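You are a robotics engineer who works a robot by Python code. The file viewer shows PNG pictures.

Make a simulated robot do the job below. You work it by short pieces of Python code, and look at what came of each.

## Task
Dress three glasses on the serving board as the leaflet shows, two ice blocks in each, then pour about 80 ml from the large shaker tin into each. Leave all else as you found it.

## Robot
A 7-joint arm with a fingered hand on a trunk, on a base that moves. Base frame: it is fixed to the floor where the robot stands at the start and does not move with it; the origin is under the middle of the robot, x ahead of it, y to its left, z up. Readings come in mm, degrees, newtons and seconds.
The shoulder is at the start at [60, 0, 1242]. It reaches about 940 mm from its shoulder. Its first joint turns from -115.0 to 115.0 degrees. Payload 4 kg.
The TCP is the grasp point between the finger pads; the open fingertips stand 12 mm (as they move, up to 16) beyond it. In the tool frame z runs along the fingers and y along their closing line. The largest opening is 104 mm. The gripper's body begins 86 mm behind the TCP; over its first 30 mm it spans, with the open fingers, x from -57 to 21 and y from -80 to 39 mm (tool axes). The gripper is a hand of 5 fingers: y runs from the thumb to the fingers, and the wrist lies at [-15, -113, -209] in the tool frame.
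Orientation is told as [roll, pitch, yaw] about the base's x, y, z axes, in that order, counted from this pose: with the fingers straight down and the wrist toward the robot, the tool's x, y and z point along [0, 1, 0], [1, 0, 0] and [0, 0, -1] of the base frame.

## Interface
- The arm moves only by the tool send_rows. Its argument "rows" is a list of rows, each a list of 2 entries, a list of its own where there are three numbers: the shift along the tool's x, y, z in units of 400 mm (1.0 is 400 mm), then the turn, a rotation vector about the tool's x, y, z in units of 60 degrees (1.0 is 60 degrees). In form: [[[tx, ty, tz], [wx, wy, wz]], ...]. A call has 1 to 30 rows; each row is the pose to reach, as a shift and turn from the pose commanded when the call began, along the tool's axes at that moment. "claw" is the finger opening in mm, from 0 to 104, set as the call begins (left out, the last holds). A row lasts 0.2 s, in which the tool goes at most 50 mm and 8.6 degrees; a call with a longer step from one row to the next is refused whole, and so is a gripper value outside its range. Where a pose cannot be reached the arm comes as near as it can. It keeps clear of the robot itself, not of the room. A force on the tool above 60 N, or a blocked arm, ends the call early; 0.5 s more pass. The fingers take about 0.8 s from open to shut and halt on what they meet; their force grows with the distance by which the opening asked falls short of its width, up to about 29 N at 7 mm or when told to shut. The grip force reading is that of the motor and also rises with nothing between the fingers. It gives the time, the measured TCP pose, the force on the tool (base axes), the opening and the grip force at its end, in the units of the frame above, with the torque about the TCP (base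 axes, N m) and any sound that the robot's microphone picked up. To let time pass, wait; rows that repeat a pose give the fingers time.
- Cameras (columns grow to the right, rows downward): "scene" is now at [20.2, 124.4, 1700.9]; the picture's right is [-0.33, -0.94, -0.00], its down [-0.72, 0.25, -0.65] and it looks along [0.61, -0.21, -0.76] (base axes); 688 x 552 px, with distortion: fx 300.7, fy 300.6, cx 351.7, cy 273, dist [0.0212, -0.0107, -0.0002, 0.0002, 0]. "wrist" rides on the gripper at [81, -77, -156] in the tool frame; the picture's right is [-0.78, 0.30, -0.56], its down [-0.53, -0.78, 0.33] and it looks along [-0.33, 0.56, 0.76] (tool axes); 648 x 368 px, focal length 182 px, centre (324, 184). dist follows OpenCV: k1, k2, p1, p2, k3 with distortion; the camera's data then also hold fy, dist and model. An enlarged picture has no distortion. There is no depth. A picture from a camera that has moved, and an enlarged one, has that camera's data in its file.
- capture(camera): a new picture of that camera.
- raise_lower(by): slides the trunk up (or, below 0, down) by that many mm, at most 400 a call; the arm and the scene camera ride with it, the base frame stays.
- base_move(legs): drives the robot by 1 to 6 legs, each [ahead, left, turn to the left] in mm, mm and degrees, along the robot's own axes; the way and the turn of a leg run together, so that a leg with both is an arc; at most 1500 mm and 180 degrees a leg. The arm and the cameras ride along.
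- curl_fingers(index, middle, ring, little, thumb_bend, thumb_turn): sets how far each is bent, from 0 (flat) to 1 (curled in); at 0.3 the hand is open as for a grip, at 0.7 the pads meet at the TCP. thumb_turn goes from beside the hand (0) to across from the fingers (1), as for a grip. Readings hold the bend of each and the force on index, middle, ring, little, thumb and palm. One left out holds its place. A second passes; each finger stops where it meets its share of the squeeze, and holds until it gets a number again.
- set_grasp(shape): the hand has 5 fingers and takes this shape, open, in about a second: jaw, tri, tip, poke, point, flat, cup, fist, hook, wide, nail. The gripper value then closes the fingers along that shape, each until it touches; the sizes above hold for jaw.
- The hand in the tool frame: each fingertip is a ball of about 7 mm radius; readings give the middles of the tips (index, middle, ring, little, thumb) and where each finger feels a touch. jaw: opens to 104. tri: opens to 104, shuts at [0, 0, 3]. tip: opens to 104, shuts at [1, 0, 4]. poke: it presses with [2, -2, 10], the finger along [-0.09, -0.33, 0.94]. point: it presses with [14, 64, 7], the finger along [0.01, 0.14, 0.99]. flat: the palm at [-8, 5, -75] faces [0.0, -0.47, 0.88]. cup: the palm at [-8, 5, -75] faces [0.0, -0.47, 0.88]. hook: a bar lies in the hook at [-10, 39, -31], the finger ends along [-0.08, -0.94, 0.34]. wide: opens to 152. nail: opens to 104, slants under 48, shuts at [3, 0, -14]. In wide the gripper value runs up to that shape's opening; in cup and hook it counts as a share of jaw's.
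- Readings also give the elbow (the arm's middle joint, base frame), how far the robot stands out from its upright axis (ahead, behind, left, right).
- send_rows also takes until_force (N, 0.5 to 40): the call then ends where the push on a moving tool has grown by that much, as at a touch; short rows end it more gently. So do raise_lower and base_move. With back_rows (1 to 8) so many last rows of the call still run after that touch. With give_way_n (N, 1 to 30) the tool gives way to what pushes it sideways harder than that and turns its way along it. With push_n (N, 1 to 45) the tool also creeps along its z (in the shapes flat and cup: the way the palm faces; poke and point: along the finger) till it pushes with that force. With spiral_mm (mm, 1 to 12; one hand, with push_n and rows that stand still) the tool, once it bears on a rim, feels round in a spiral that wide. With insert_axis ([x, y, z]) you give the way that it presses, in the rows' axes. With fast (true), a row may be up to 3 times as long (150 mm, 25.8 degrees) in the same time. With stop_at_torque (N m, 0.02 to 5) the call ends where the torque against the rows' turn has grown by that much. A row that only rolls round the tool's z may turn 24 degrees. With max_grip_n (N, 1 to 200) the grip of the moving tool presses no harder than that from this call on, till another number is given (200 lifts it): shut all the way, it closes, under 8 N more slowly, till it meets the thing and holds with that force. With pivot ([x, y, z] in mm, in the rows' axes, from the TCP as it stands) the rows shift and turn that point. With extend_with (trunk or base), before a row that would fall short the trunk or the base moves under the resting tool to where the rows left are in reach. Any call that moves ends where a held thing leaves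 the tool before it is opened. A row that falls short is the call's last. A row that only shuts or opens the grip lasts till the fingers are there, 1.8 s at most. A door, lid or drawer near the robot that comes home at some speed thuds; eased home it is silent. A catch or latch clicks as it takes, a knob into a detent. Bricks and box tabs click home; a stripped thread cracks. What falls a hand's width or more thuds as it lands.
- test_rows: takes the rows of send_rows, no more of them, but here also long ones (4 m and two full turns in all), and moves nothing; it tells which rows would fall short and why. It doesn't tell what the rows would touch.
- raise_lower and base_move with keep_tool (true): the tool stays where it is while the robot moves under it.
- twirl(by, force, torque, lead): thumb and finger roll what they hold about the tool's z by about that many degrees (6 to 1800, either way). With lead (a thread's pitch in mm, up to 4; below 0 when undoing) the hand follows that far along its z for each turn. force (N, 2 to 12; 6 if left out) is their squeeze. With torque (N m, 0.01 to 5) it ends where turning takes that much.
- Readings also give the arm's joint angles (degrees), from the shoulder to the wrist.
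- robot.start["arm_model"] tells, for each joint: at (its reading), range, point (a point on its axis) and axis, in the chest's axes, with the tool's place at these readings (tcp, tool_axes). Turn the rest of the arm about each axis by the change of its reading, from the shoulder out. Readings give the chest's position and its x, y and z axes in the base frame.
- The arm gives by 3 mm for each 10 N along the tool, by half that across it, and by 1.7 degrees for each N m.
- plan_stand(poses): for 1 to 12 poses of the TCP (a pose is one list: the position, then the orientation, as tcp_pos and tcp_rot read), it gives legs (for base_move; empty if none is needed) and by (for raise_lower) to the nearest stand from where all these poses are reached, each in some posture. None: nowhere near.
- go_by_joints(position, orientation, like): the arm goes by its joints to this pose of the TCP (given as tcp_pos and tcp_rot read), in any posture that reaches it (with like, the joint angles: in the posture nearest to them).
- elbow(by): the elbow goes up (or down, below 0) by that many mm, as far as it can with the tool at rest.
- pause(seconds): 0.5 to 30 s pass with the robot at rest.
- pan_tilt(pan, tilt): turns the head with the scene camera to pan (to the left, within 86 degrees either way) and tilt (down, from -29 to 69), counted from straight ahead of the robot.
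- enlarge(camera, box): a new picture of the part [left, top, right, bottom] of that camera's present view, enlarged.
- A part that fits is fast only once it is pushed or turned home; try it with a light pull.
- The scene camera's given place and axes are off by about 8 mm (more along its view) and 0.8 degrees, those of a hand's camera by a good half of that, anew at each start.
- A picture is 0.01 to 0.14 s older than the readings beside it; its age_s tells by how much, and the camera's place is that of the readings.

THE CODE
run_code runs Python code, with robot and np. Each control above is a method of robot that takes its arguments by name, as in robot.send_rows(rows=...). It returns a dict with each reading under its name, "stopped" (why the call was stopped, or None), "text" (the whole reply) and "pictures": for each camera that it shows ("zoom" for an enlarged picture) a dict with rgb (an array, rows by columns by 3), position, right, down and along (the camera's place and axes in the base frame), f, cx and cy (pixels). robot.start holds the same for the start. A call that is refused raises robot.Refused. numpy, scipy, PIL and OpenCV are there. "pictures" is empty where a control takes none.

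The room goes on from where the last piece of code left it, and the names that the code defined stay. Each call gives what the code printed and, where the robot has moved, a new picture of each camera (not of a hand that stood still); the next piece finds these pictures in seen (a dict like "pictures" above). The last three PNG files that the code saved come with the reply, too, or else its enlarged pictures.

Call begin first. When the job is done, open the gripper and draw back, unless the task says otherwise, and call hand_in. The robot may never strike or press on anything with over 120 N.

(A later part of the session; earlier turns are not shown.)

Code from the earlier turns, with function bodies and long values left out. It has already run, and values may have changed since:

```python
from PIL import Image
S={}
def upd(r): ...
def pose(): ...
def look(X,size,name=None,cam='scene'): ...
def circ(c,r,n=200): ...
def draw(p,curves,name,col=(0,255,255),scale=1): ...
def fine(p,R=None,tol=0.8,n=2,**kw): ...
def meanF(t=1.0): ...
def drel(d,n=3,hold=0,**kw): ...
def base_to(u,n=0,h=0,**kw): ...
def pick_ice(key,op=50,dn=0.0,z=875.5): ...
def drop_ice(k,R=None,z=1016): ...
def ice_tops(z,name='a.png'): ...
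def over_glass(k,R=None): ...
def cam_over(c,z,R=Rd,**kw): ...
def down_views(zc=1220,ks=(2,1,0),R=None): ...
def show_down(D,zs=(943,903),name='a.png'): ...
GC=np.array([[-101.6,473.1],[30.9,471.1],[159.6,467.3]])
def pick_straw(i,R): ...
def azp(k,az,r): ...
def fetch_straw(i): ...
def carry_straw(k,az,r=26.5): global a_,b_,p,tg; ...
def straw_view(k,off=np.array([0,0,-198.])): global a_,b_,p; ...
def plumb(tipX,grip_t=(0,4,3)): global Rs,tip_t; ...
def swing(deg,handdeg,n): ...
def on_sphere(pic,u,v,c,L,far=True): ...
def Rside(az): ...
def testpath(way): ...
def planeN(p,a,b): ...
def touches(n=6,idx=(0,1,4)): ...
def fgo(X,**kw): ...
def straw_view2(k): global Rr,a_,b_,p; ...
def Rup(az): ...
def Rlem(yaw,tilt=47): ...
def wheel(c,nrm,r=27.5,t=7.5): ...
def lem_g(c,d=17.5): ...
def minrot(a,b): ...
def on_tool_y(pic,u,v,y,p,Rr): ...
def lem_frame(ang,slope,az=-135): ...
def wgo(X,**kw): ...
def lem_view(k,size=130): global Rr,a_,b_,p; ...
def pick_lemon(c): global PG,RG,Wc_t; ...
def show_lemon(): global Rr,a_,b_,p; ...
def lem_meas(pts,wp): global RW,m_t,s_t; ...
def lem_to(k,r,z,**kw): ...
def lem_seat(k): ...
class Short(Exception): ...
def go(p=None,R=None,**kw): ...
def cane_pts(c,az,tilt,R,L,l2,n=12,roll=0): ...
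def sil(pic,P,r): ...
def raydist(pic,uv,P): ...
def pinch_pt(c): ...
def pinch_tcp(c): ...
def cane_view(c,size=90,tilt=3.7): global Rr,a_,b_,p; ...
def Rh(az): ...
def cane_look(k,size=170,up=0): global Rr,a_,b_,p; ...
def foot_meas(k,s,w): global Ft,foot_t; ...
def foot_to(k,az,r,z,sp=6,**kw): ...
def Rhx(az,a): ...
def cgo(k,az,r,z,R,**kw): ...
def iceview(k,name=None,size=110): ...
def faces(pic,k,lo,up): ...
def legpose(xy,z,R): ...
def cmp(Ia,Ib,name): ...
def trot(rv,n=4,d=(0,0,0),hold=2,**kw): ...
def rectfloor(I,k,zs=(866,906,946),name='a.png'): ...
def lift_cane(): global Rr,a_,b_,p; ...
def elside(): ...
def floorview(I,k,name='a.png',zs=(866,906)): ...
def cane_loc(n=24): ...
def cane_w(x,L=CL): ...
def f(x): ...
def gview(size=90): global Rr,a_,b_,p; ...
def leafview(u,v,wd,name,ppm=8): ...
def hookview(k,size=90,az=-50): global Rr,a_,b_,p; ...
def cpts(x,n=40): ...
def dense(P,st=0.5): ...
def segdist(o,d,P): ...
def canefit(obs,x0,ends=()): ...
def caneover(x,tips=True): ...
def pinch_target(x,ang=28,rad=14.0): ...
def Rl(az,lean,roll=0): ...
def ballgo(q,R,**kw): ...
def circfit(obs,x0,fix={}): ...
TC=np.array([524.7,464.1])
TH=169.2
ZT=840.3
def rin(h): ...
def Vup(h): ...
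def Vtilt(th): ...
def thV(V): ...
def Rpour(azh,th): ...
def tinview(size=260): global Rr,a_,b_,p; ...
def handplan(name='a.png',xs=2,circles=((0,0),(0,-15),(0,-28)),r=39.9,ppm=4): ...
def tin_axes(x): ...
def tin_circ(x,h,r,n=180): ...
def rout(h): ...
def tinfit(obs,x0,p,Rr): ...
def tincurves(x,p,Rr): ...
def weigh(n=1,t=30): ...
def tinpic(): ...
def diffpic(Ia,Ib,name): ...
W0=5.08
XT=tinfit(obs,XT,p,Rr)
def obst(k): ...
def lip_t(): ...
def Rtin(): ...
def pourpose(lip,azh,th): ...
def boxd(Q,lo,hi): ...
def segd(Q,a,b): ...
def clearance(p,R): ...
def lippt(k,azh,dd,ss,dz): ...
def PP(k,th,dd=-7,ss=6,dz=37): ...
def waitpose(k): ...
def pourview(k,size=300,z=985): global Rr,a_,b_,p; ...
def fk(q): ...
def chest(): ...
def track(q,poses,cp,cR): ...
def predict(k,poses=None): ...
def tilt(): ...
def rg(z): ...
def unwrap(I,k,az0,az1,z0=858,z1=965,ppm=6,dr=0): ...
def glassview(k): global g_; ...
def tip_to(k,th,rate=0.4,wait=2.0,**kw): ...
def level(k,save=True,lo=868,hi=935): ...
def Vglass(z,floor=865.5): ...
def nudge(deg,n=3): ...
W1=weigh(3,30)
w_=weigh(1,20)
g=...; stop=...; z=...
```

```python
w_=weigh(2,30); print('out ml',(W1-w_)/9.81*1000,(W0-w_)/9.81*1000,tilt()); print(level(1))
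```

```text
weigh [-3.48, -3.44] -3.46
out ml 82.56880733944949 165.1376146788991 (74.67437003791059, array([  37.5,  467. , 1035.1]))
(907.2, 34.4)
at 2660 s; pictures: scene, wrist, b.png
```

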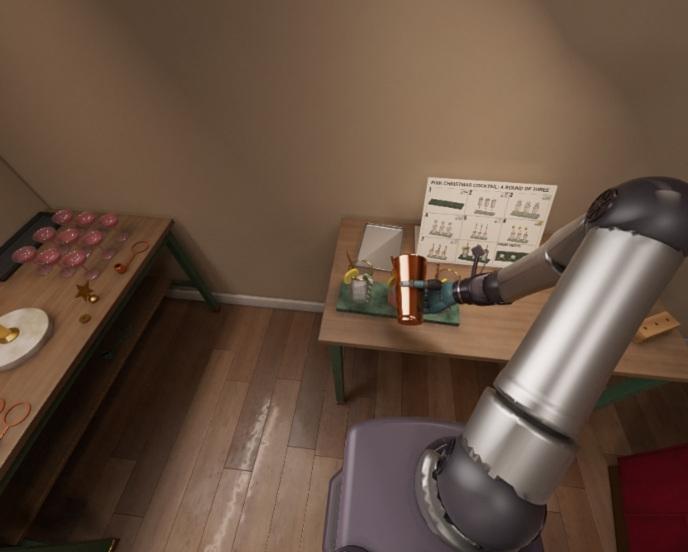

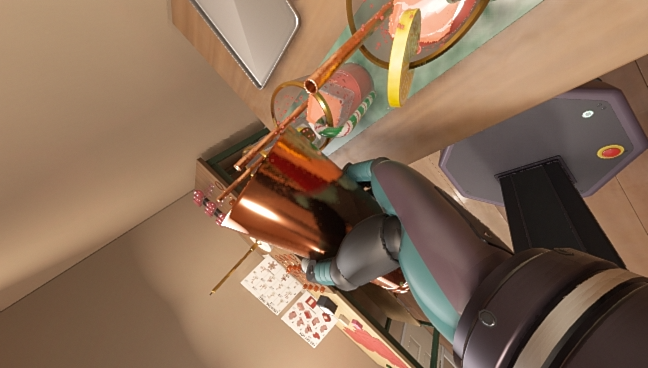

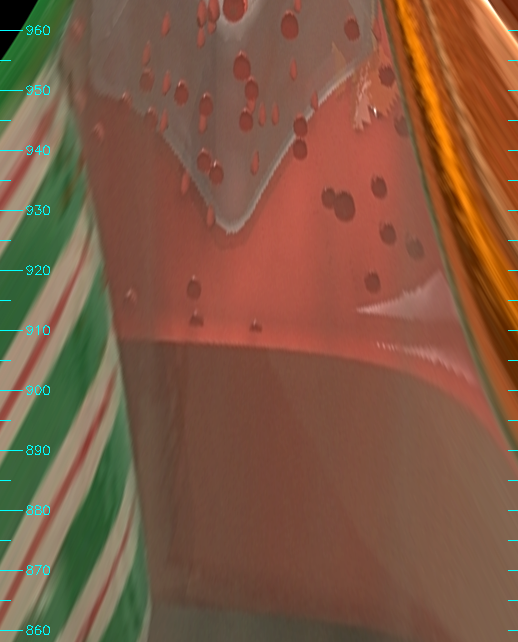

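```python
nudge(-6,5)
go(*PP(1,62,-8,7,38),step=3,astep=1.5)
W2=(weigh(1,30)+2*w_)/3; print(W2)
go(*PP(1,53,-20,6,47),step=4,astep=1.5)
go(*PP(1,40,-45,6,62),step=5,astep=2)
go(*waitpose(1),step=6,astep=2,hold=1)
base_to(-28,-112,0)
k=0; fine(*waitpose(0),step=6,astep=1); elside(); predict(0)
look([*GC[1],925],260,'a.png'); look([*GC[1],920],330,'b.png','wrist');
```

```text
t 2661.8 tilt 68.57 lip [ 6.7 -6.7 34.9] None
t 2663.4 p [  18.6  371.7 1041.2] eul [-90.2  28.7 -89.9] F [ 1.3 -0.1 -3.5] w 64.0 gf 19.2 J [ 35.  57.  16. 109.  70.  49. -13.] stop None
weigh [-3.5] -3.5
3.473333333333333
t 2695.6 p [  16.8  359.6 1034.9] eul [-89.8  38.5 -89.7] F [ 0.4 -0.7 -3.5] w 64.0 gf 19.6 J [ 40.  60.  20. 113.  77.  46. -31.] stop None
t 2697.7 p [  18.9  339.5 1030.6] eul [-89.9  50.9 -89.9] F [ 0.5 -0.2 -4. ] w 64.0 gf 19.2 J [ 47.  65.  22. 116.  83.  47. -54.] stop None
t 2703.0 p [  15.6  299.1 1029. ] eul [75.1 88.4 75.1] F [-0.3 -0.4 -3. ] w 64.0 gf 20.1 J [  58.   82.   24.  115.   80.   64. -102.] stop None
base (array([ -27.4, -112.6]), np.float64(1.3054957412329244)) None
t 2704.7 p [-113.1  301.  1029.8] eul [75.1 88.4 74.9] F [ 0.3  0.1 -3.5] w 64.0 gf 19.5 J [  58.   82.   24.  115.   80.   64. -102.] stop None
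t 2706.9 p [-115.2  300.  1029.1] eul [94.8 88.8 94.6] F [ 0.1  0.8 -2.3] w 64.0 gf 20.1 J [  58.   82.   24.  116.   80.   64. -102.] stop None
elbow [ 259.8  137.5 1316. ] right of plane 171
   [ 46.  65.  23. 116.  84.  47. -55.] [ 196.  171. 1418.]
   [ 39.  59.  19. 112.  75.  46. -27.] [ 153.  186. 1450.]
   [ 34.  56.  16. 109.  69.  48. -10.] [ 128.  192. 1466.]
   [ 30.  53.  13. 108.  64.  51.   4.] [ 106.  191. 1482.]
   [ 27.  51.  10. 105.  59.  56.  18.] [  87.  192. 1493.]
at 2707 s; pictures: scene, wrist, a.png, b.png
```

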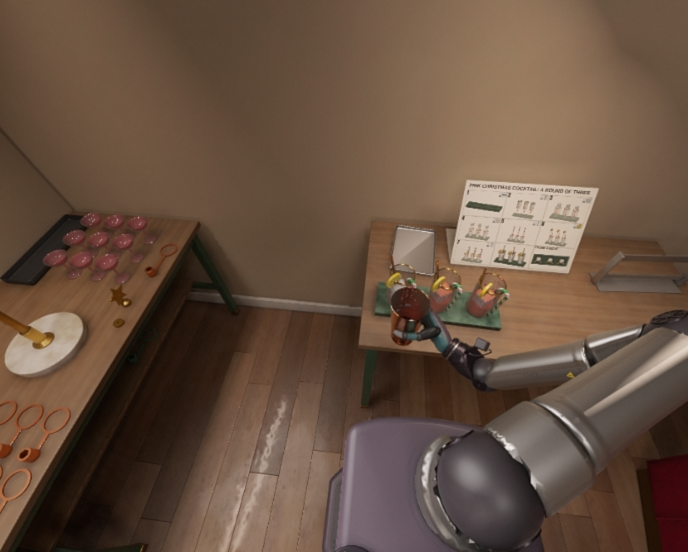

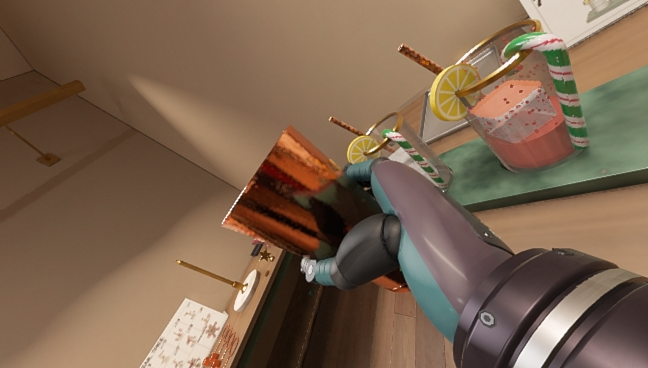

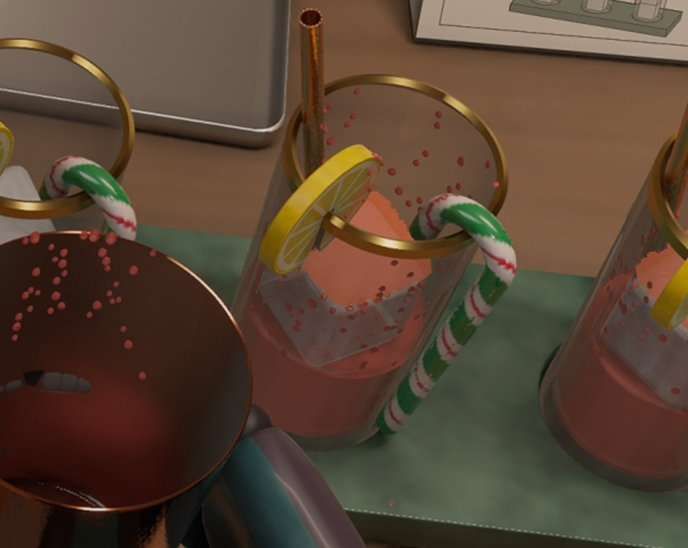

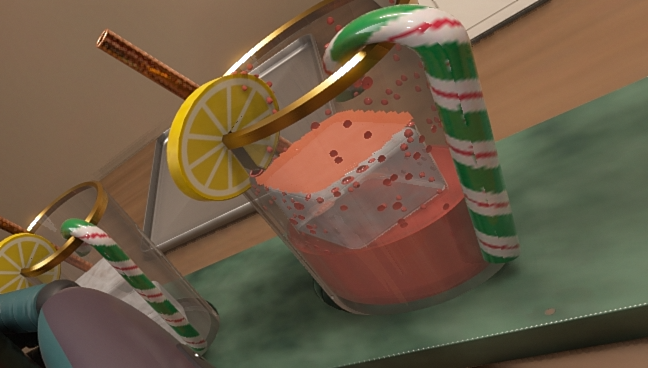

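```python
p,Rr=pose(); X=p+Rr@np.array([10,0,-15.])
a_=look(X,290,None); b_=look(X,330,None,'wrist')
draw(a_,tincurves(XT,p,Rr),'a.png'); draw(b_,tincurves(XT,p,Rr),'b.png')
touches(2,(0,1,2,4))
```

```text
touch [[8.4, 40.6, -19.4], [-9.8, 31.0, 1.6], [-26.7, 30.6, -1.9], [0.6, -38.0, -22.5]] tips [[5.8, 40.5, 1.9], [-11.2, 34.8, 3.7], [-28.3, 35.2, -0.3], [0.3, -37.7, 3.9]] w 64.0 ff [9.3, 7.5, 3.2, 0.0, 19.7, 0.1]
at 2708 s; pictures: scene, wrist, a.png, b.png
```

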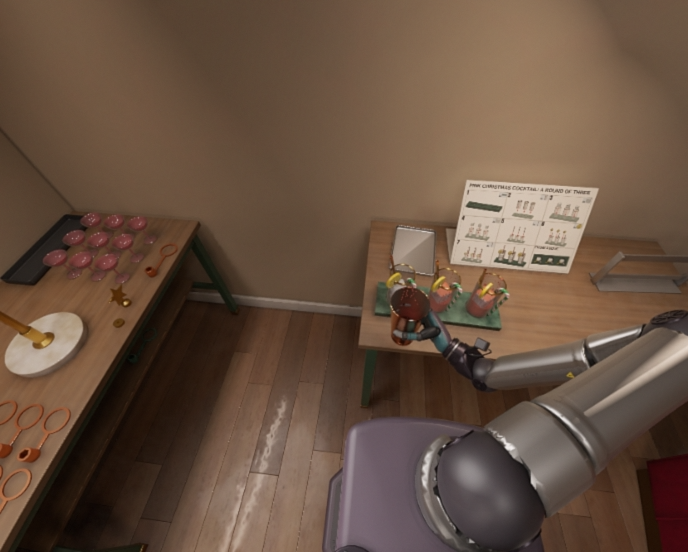

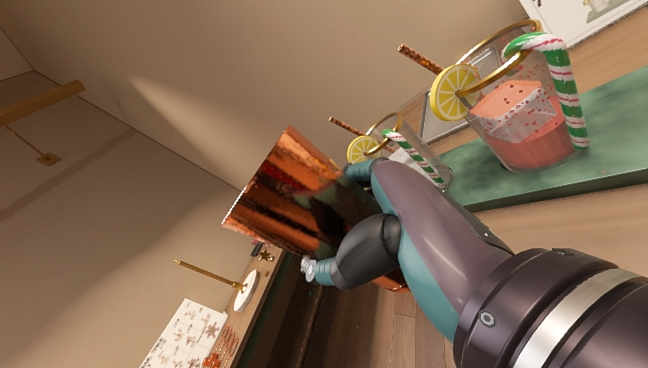

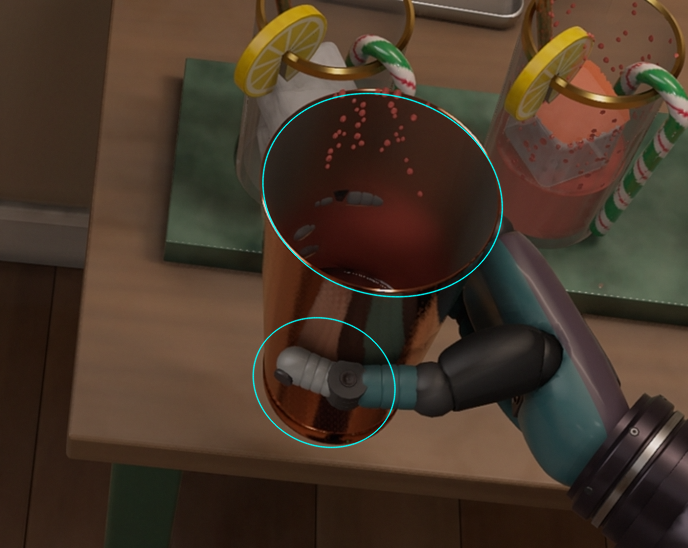

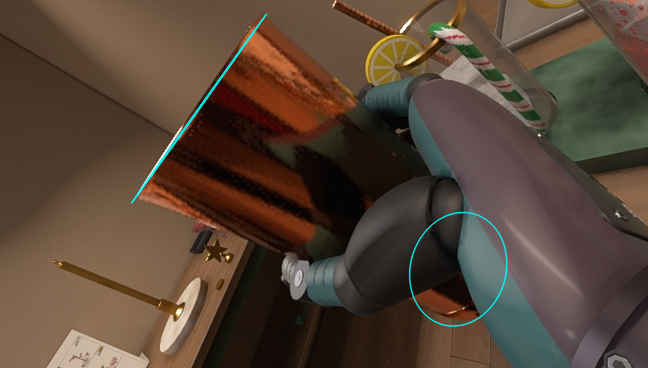

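```python
obs=[(a_,'rim',[(370,89),(305,106),(263,170),(275,222),(330,275),(400,293),(465,272),(501,205),(485,148),(435,102)]),
     (a_,'bot',[(264,375),(275,412),(305,437),(335,445),(370,435)]),(a_,'side',[(263,250),(263,320),(436,330),(420,360)]),
     (b_,'rim',[(160,160),(190,115),(225,62),(134,197),(254,20)]),(b_,'side',[(300,55),(345,88),(180,214),(230,232),(275,250)]),(b_,'bot',[(440,317),(465,319)])]
XT_old=XT.copy(); XT=tinfit(obs,XT,p,Rr); print(XT_old)
draw(a_,tincurves(XT,p,Rr),'a.png'); draw(b_,tincurves(XT,p,Rr),'b.png')
for th in (62,70,75,81): print(th,clearance(*PP(0,th,-5,6,33))[0])
```

```text
tin [81.75, 2.24, -19.63, 0.96, 0.91] rms 1.06
[ 81.    0.5 -19.7   1.2  -0.2]
62 [ 7. 16. 68. 75.]
70 [ 9. 22. 73. 72.]
75 [11. 25. 76. 70.]
81 [12. 28. 79. 68.]
at 2708 s; pictures: a.png, b.png
```

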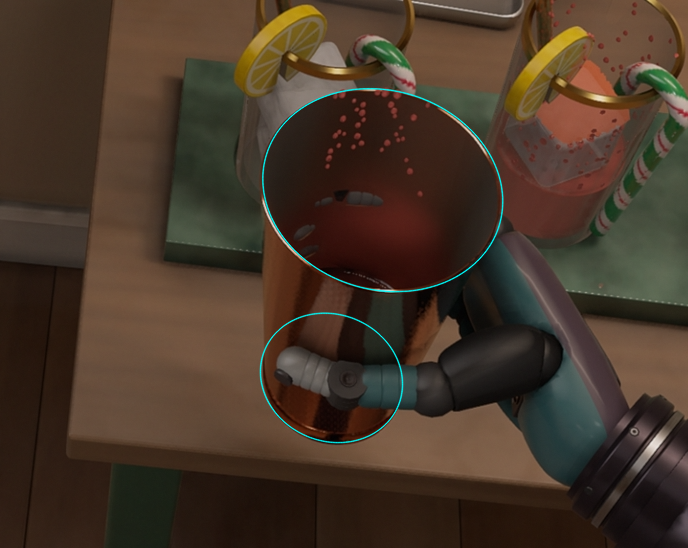

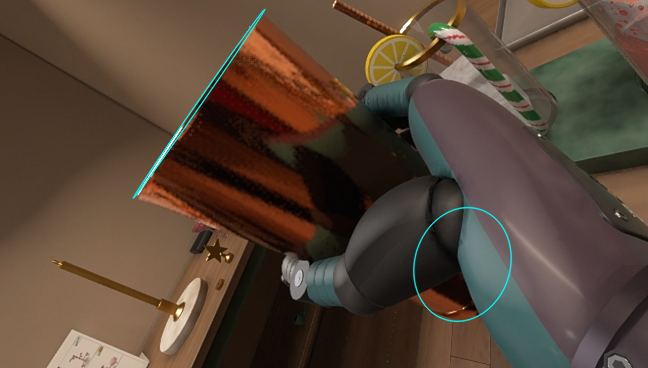

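```python
k=0
for th in (62,70,75,81): print(th,clearance(*PP(0,th,0,8,34))[0])
go(*PP(0,40,-45,6,62),step=6,astep=2)
go(*PP(0,53,-20,6,47),step=4,astep=1.5)
go(*PP(0,64,-6,8,38),step=3,astep=1,until_force=3)
fine(*PP(0,71,0,8,34),step=2,astep=0.7)
print(tilt(),GC[0]); pourview(0,220,990); Image.open('b.png').save('c.png'); print(level(0))
```

```text
62 [ 7. 11. 65. 74.]
70 [10. 17. 70. 71.]
75 [12. 20. 73. 70.]
81 [14. 24. 77. 68.]
t 2713.0 p [-113.6  340.1 1030.7] eul [-90.7  50.6 -91.3] F [ 0.8 -0.6 -3.3] w 64.0 gf 20.2 J [ 47.  66.  24. 117.  84.  47. -55.] stop None
t 2715.6 p [-117.1  360.5 1036.9] eul [-90.8  38.4 -91.1] F [ 0.   0.6 -3.8] w 64.0 gf 20.0 J [ 41.  60.  21. 114.  78.  45. -32.] stop None
t 2719.0 p [-112.8  371.5 1046.8] eul [-90.6  26.8 -91.1] F [-1.   0.6 -3.8] w 64.0 gf 20.1 J [ 35.  56.  17. 110.  70.  48. -10.] stop None
t 2723.1 p [-114.2  379.7 1055.7] eul [-90.7  19.9 -91.2] F [-0.3  0.  -3.5] w 63.9 gf 19.7 J [ 32.  54.  14. 108.  65.  51.   4.] stop None
(71.06131912684725, array([ -93.2,  472.2, 1037.1])) [-100.5  473.4]
(897.5, 12.6)
at 2724 s; pictures: scene, wrist, a.png, c.png, b.png
```

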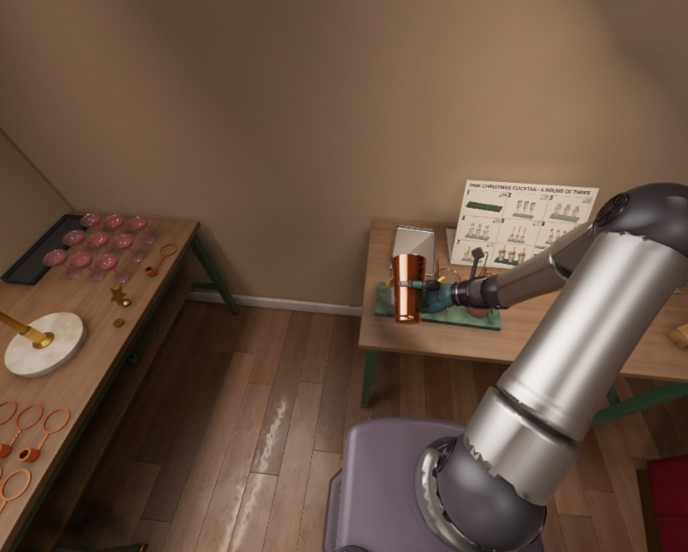

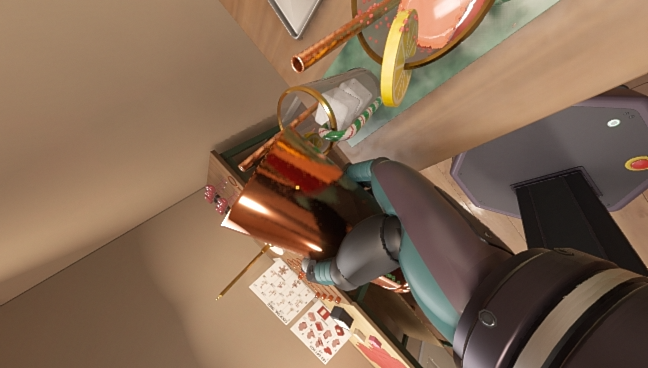

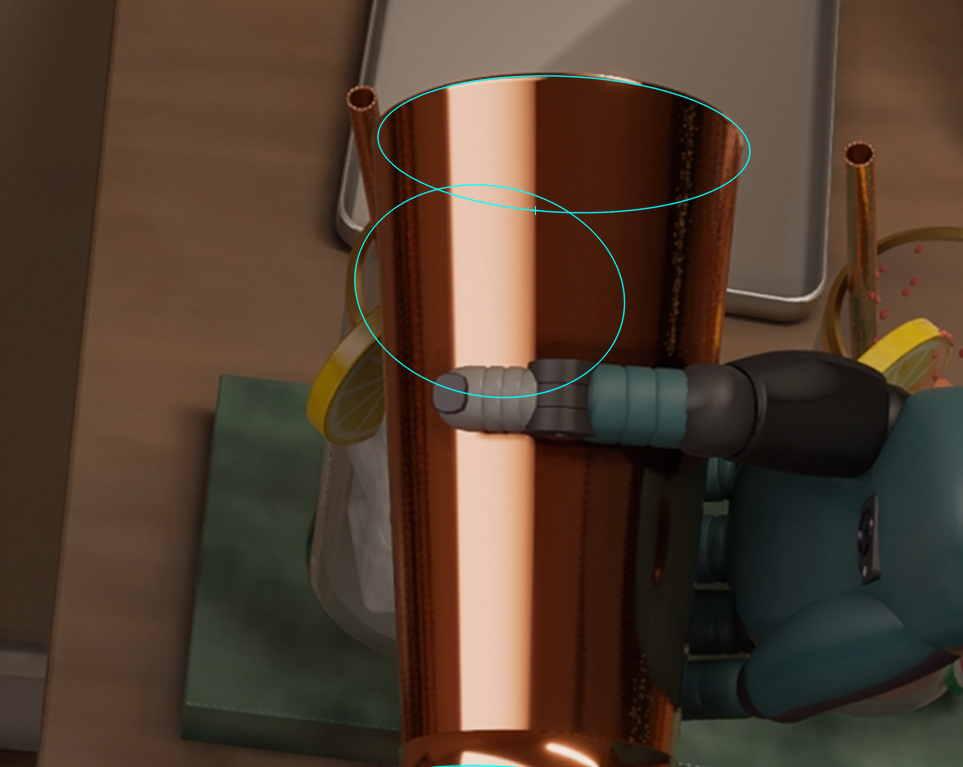

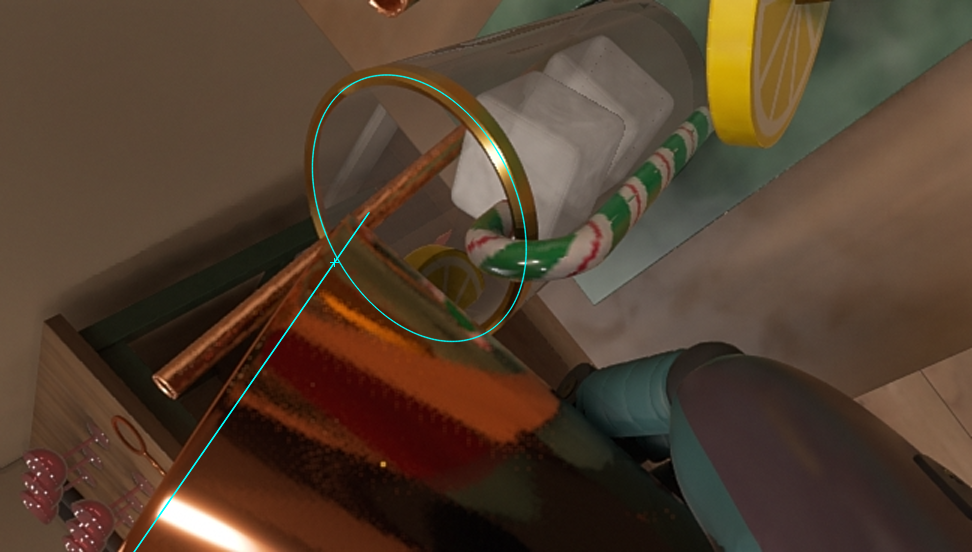

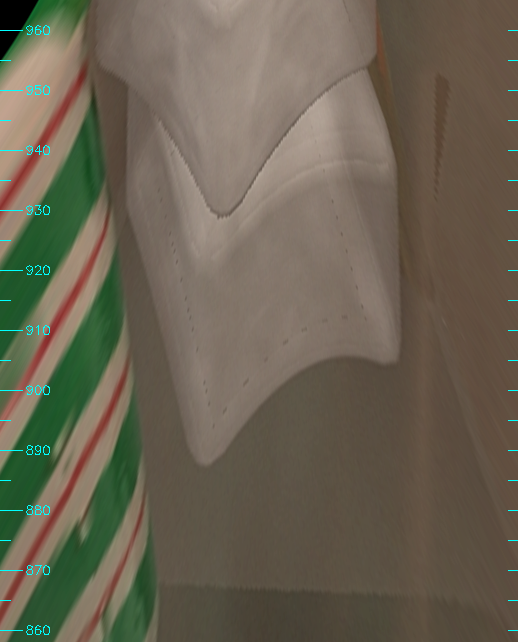

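```python
nudge(2.8,8)
for i in range(6):
    nudge(0.4,2); upd(robot.pause(seconds=0.6)); z,g=level(0); V=Vglass(z,866.5) if g>22 else 0
    print('   ',z,g,round(V,1))
    if V>30: break
glassview(0)
```

```text
t 2725.3 tilt 73.66 lip [ 8.5 -0.3 35. ] None
t 2725.9 tilt 74.36 lip [ 7.3  1.1 35.6] None
    899.7 13.7 0
t 2727.8 tilt 74.76 lip [ 8.5  0.2 35.8] None
    897.0 13.6 0
t 2729.5 tilt 75.16 lip [ 7.9  0.3 36.1] None
    890.0 7.5 0
t 2730.9 tilt 75.26 lip [ 8.4  0.3 35.9] None
    868.2 26.1 2.8
t 2732.4 tilt 75.56 lip [ 8.8  0.9 36.2] None
    868.2 21.6 0
t 2734.1 tilt 76.06 lip [ 8.4  0.6 36.2] None
    876.8 21.6 0
at 2736 s; pictures: scene, wrist, a.png, b.png
```

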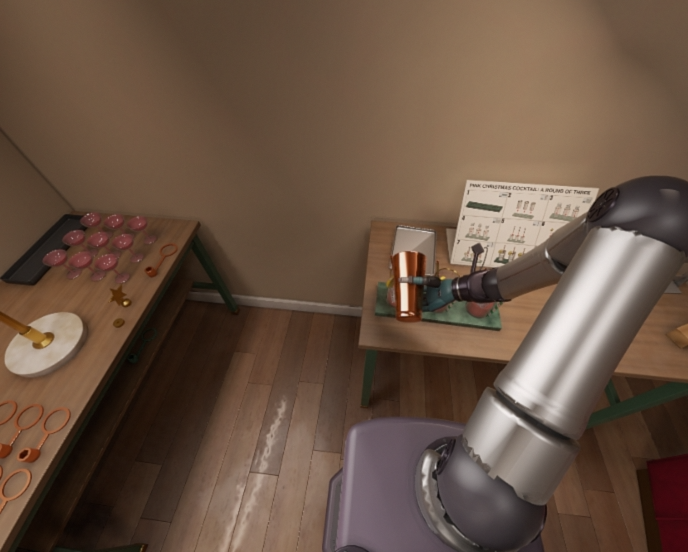

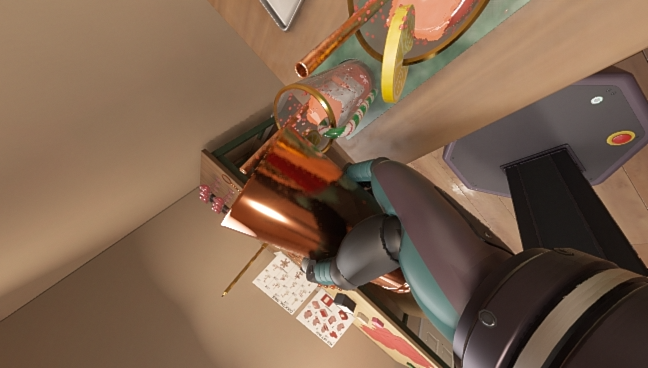

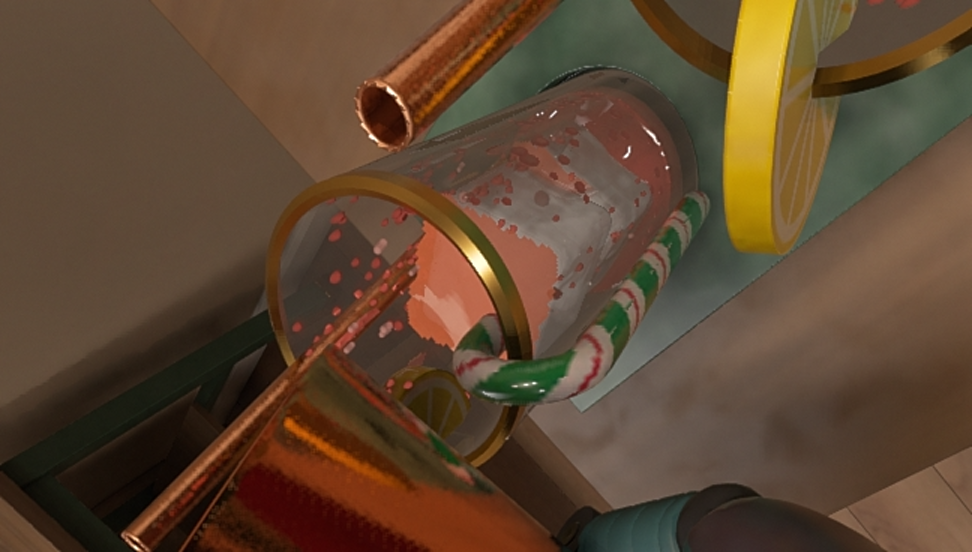

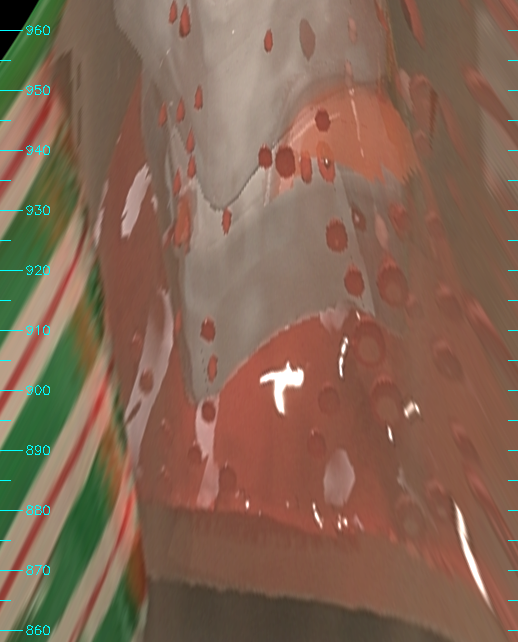

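```python
drel([0,-3,-1.5],n=3)
for i in range(8):
    nudge(0.4,2); upd(robot.pause(seconds=0.7)); z,g=level(0); V=Vglass(z,866) if g>18 else 0
    print('   ',z,g,round(V,1))
    if V>48 or tilt()[0]>78.2: break
upd(robot.pause(seconds=6)); z,g=level(0); print(z,g,Vglass(z,866))
w_=weigh(1,30); print('out ml',(W2-w_)/9.81*1000,tilt()); glassview(0)
```

```text
t 2739.5 p [-113.5  379.8 1063.1] eul [-90.6  14.8 -90.7] F [ 0.8  0.  -3.8] w 63.9 gf 19.4 J [ 30.  52.  12. 106.  61.  53.  12.] stop None
t 2740.4 tilt 76.67 lip [ 9.9 -3.1 34.1] None
    880.7 24.7 24.9
t 2742.8 tilt 77.17 lip [ 9.  -3.4 32.7] None
    889.0 23.2 39.4
t 2744.8 tilt 77.56 lip [ 8.5 -2.8 35.5] None
    890.0 24.3 41.1
t 2746.8 tilt 77.96 lip [ 9.4 -3.9 33.7] None
    892.3 20.4 45.2
t 2748.4 tilt 78.16 lip [ 9.4 -3.9 33.5] None
    895.8 23.7 51.4
897.7 26.7 54.82448010771959
weigh [-2.84] -2.84
out ml 64.55997281685354 (78.05901075546099, array([ -90.8,  469.5, 1034.7]))
at 2786 s; pictures: scene, wrist, a.png, b.png
```

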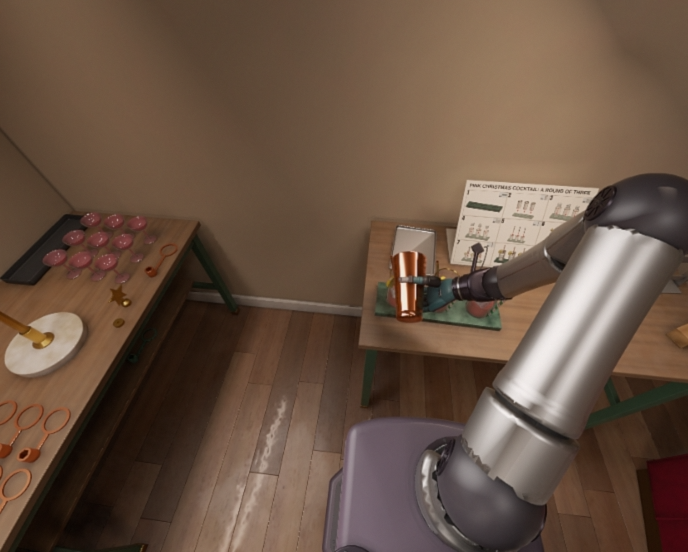

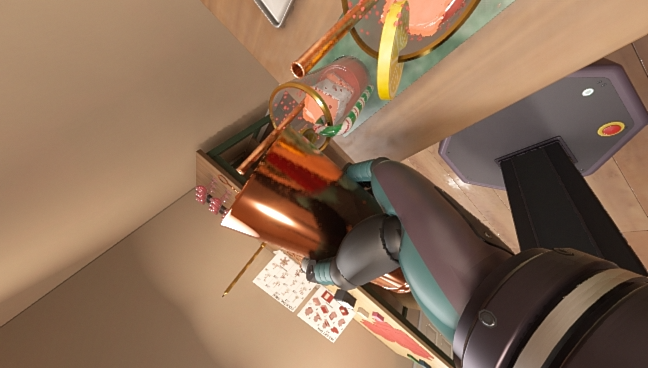

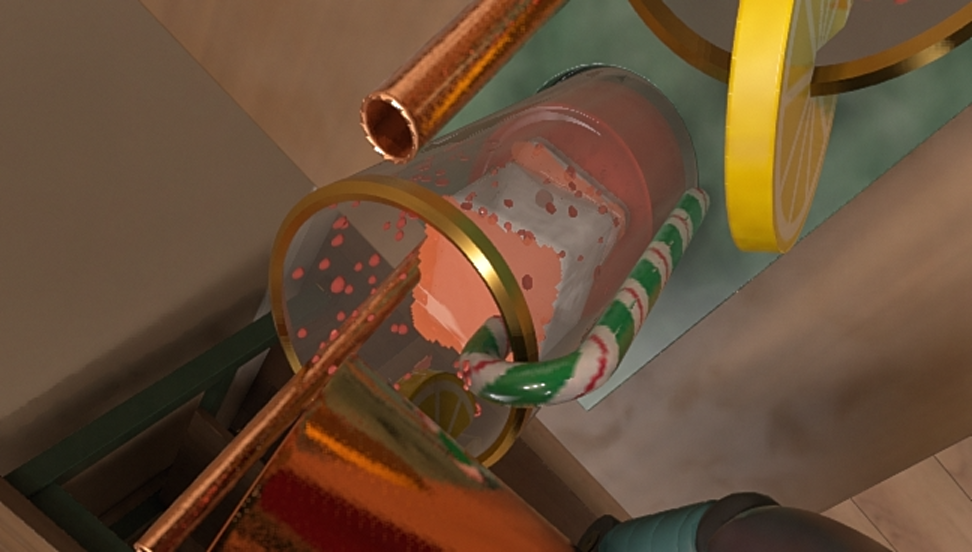

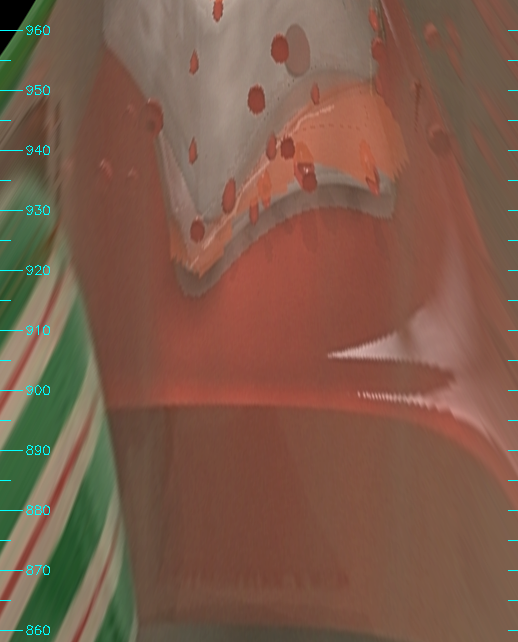

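```python
for i in range(2):
    nudge(0.4,2)
    for j in range(3):
        upd(robot.pause(seconds=0.8)); z,g=level(0); print('   ',S['t'],z,g)
        if z>=909.5 and g>18: break
    if z>=909.5 and g>18: nudge(-4,3); break
upd(robot.pause(seconds=8)); print(level(0),tilt()); glassview(0)
```

```text
t 2786.3 tilt 78.56 lip [ 8.2 -4.7 33.5] None
    2787.1 901.2 25.1
    2788.4 903.7 22.0
    2789.6 904.5 25.0
t 2790.5 tilt 78.96 lip [ 9.1 -4.5 33.7] None
    2791.3 904.3 24.6
    2792.5 906.7 24.9
    2793.7 908.5 25.1
(910.2, 25.9) (78.95999233273022, array([ -91.1,  469. , 1034.8]))
at 2802 s; pictures: scene, wrist, a.png, b.png
```

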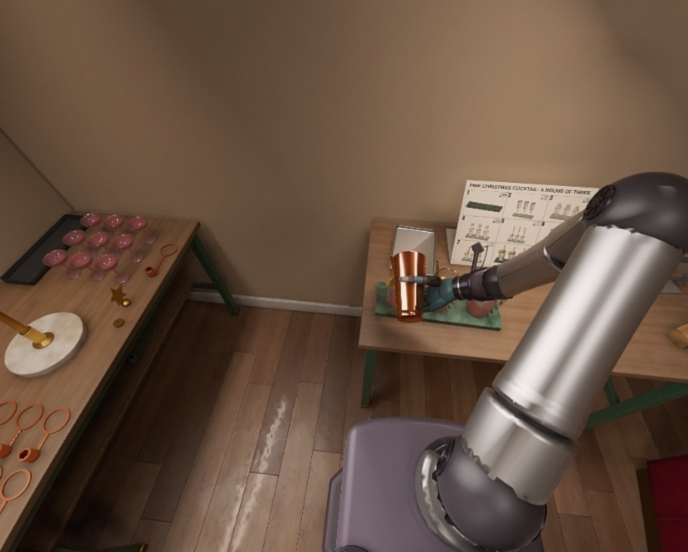

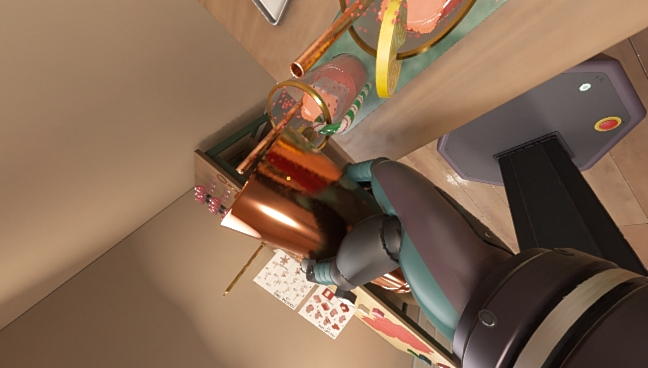

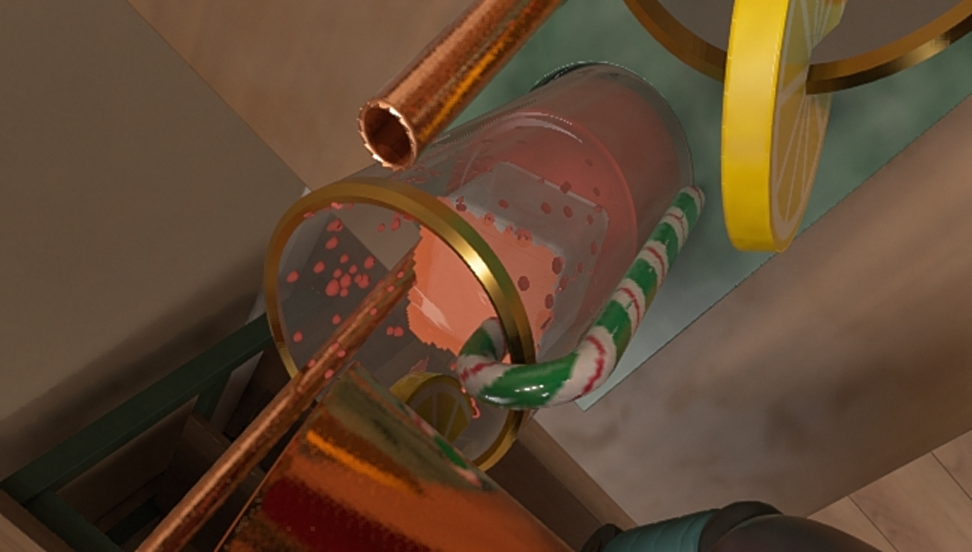

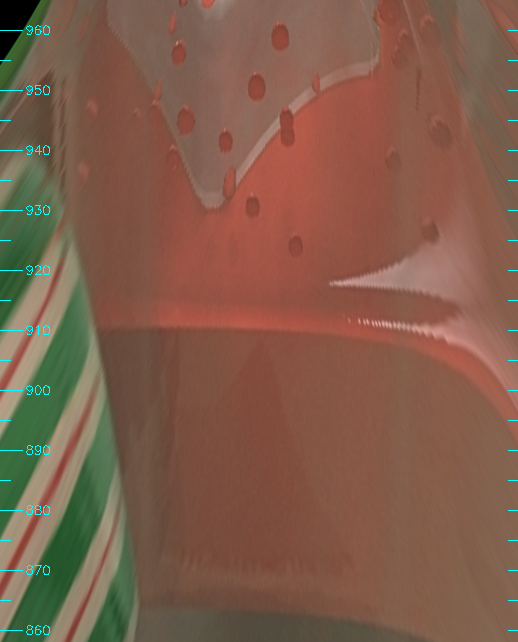

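```python
nudge(-7,5)
go(*PP(0,64,-6,8,38),step=3,astep=1.5)
W3=weigh(3,30); print('out g',(W2-W3)/9.81*1000,(W0-W3)/9.81*1000); print(level(0))
go(*PP(0,53,-20,6,47),step=4,astep=1.5)
go(*PP(0,40,-45,6,62),step=5,astep=2)
go(*waitpose(0),step=6,astep=2,hold=1)
print(S['finger forces'])
```

```text
t 2803.5 tilt 72.26 lip [ 8.6 -2.7 33.6] None
t 2805.3 p [-113.   374.  1045.9] eul [-90.5  27.1 -90.9] F [-0.9 -0.1 -2.9] w 63.9 gf 19.4 J [ 35.  56.  17. 110.  70.  48. -10.] stop None
weigh [-2.65, -2.68, -2.68] -2.67
out g 81.8892286782195 245.66768603465852
(911.3, 31.0)
t 2897.6 p [-116.4  361.2 1037.3] eul [-90.7  37.8 -91.2] F [ 0.4  0.  -2.2] w 63.9 gf 19.5 J [ 41.  60.  21. 114.  78.  45. -32.] stop None
t 2900.0 p [-113.7  338.7 1030.2] eul [-91.2  51.3 -91.8] F [ 0.6  0.  -3.1] w 63.9 gf 19.3 J [ 48.  66.  24. 117.  84.  47. -56.] stop None
t 2904.9 p [-116.8  299.6 1030.3] eul [135.   89.2 135.1] F [-0.3 -0.1 -2.8] w 63.9 gf 19.9 J [  58.   83.   25.  116.   80.   63. -102.] stop None
[9.5, 7.4, 2.9, 0.0, 19.5, 0.0]
at 2905 s; pictures: scene, wrist, b.png
```

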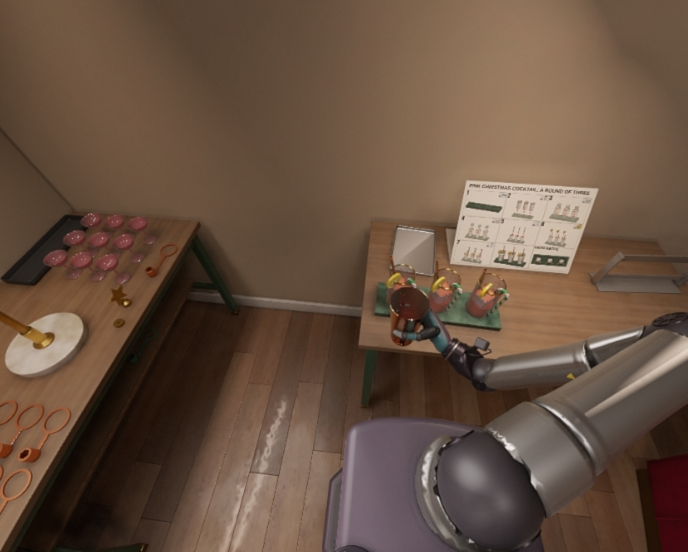

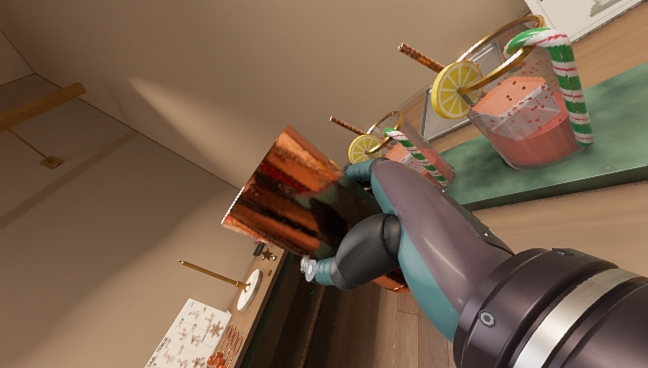

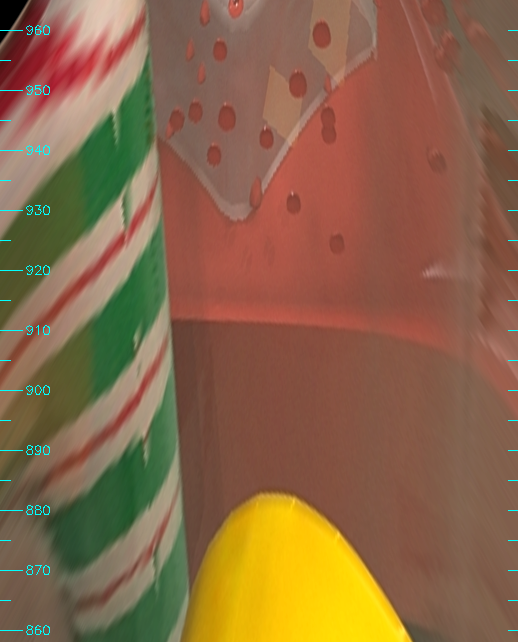

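```python
base_to(490,-105,0); elside()
Rb=Rside(150)@Rtin().T
a,e1,e2=tin_axes(XT); bot_t=XT[:3]-TH*a
pb=np.r_[TC,ZT]-Rb@bot_t; print(pb)
testpath([(pb+[0,0,80],Rb),(pb,Rb),(pb-Rb[:,2]*110,Rb),(pb-Rb[:,2]*110+[0,0,220],Rb)])
go(pb+[0,0,80],Rb,step=14,astep=2)
fine(pb+[0,0,12],Rb,step=10)
p,Rr=pose(); a_=look(np.r_[TC,915],300,None); draw(a_,tincurves(XT,p,Rr)+[circ([*TC,843],32.8)],'a.png',scale=1.4);
```

```text
base (array([ 473.9, -107.5]), np.float64(0.8542986431408366)) None
t 2907.9 p [ 389.7  304.6 1031.4] eul [148.   89.1 147.6] F [-0.5  0.1 -3.1] w 63.9 gf 19.6 J [  58.   83.   25.  116.   80.   63. -102.] stop None
elbow [ 765.5  138.6 1317.9] right of plane 173
[506.1 473.8 928. ]
6 every row is in reach
fingertips at the last pose, as now bent (base frame): [[765.0, -69.0, 1154.0], [760.0, -69.0, 1137.0], [762.0, -72.0, 1120.0], [797.0, -86.0, 1103.0], [691.0, -93.0, 1146.0]]
t 2911.7 p [ 507.   473.1 1008.8] eul [129.3  88.6  99.5] F [ 0.5 -0.4 -3.3] w 63.7 gf 20.0 J [  61.   90.   35.   99.  104.   59. -106.] stop None
t 2914.7 p [506.6 474.1 940.1] eul [141.3  88.7 111.4] F [-0.4 -0.3 -1.7] w 63.7 gf 19.4 J [  58.  100.   32.   88.  100.   62. -104.] stop None
at 2915 s; pictures: scene, wrist, a.png
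```

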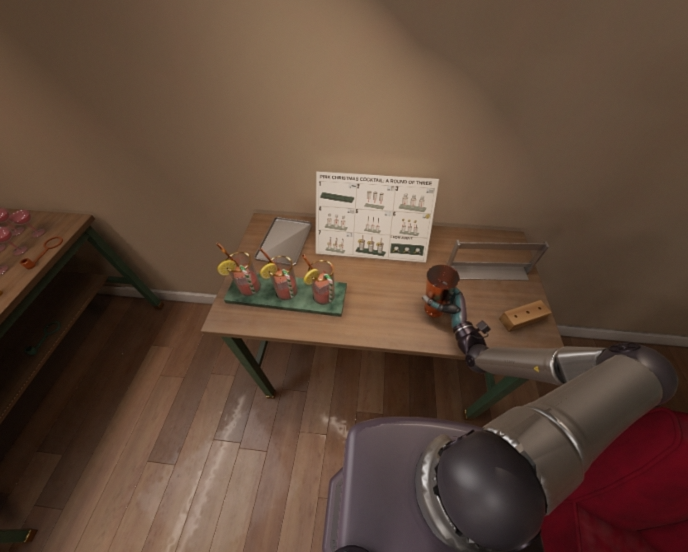

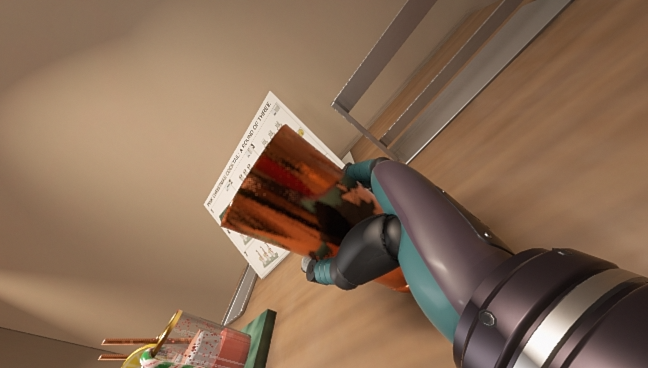

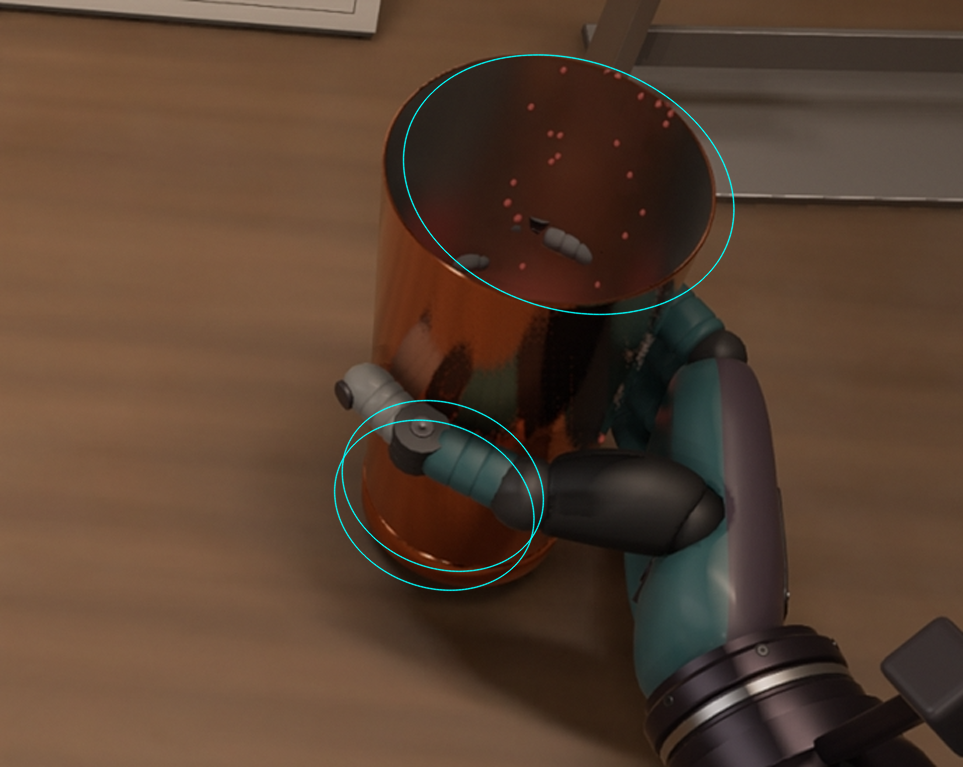

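```python
tinview(300)
```

```text
at 2915 s; pictures: a.png, b.png
```

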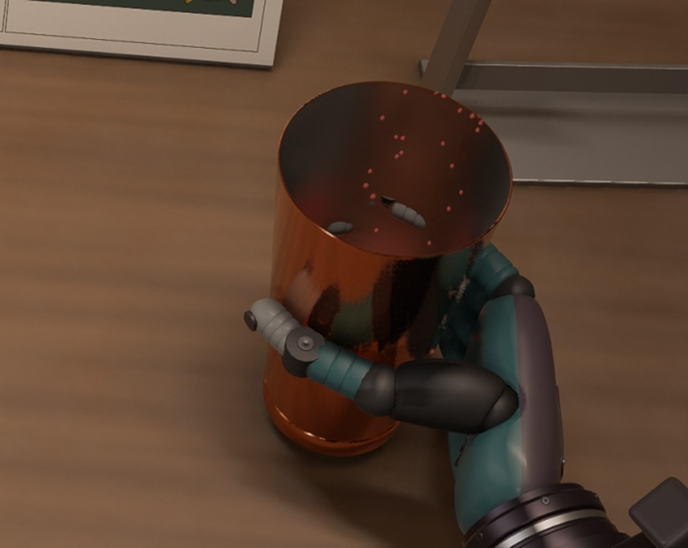

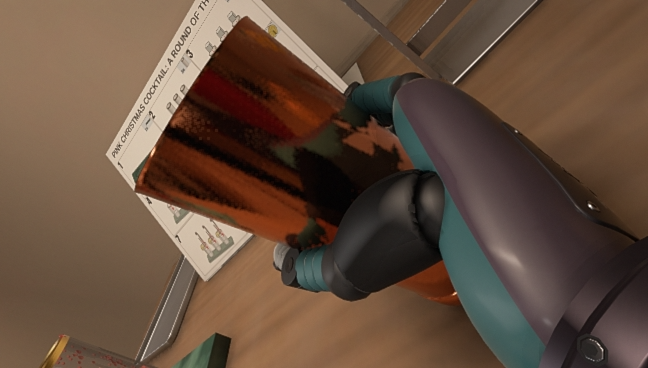

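```python
obs=[(a_,'rim',[(375,81),(315,95),(278,155),(290,198),(335,238),(405,256),(465,247),(513,185),(497,133),(440,92)]),
     (a_,'bot',[(263,395),(275,427),(305,449),(340,457),(378,447)]),(a_,'side',[(275,220),(271,280)]),
     (b_,'rim',[(150,150),(180,103),(215,53),(134,191),(246,15)]),(b_,'side',[(290,47),(335,82),(170,205),(215,222),(260,238)]),(b_,'bot',[(430,300),(452,305)])]
XT=tinfit(obs,XT,p,Rr)
Rb=Rside(150)@Rtin().T; a,e1,e2=tin_axes(XT); bot_t=XT[:3]-TH*a
pb=np.r_[TC,ZT]-Rb@bot_t; print(pb)
fine(pb+[0,0,9],Rb,step=3,astep=1)
drel([0,0,-12],n=12,hold=1,until_force=2.5); print(meanF(2),pose()[0]-pb)
tinview(300); draw(a_,tincurves(XT,p,Rr)+[circ([*TC,843],32.8)],'a.png',scale=1.4);
```

```text
tin [80.42, 1.81, -14.37, 1.03, 5.66] rms 0.67
[505.2 474.9 930.9]
t 2917.6 p [505.1 475.1 939.5] eul [173.3  84.  143. ] F [ 0.5 -0.5 -2.6] w 63.7 gf 19.0 J [  58.  102.   32.   86.   98.   65. -100.] stop None
t 2920.3 p [506.2 474.7 930.6] eul [172.1  84.1 141.7] F [-0.3 -0.9 -0.3] w 63.3 gf 19.3 J [  58.  104.   32.   84.   98.   65. -100.] stop stopped in row 11: the force on the tool changed by as much as was asked; the commanded pose now lies on the row's line, as far along as the tool got
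[ 0.4  0.3 -0.9] [ 0.8 -0.3 -0.2]
at 2922 s; pictures: scene, wrist, b.png, a.png
```

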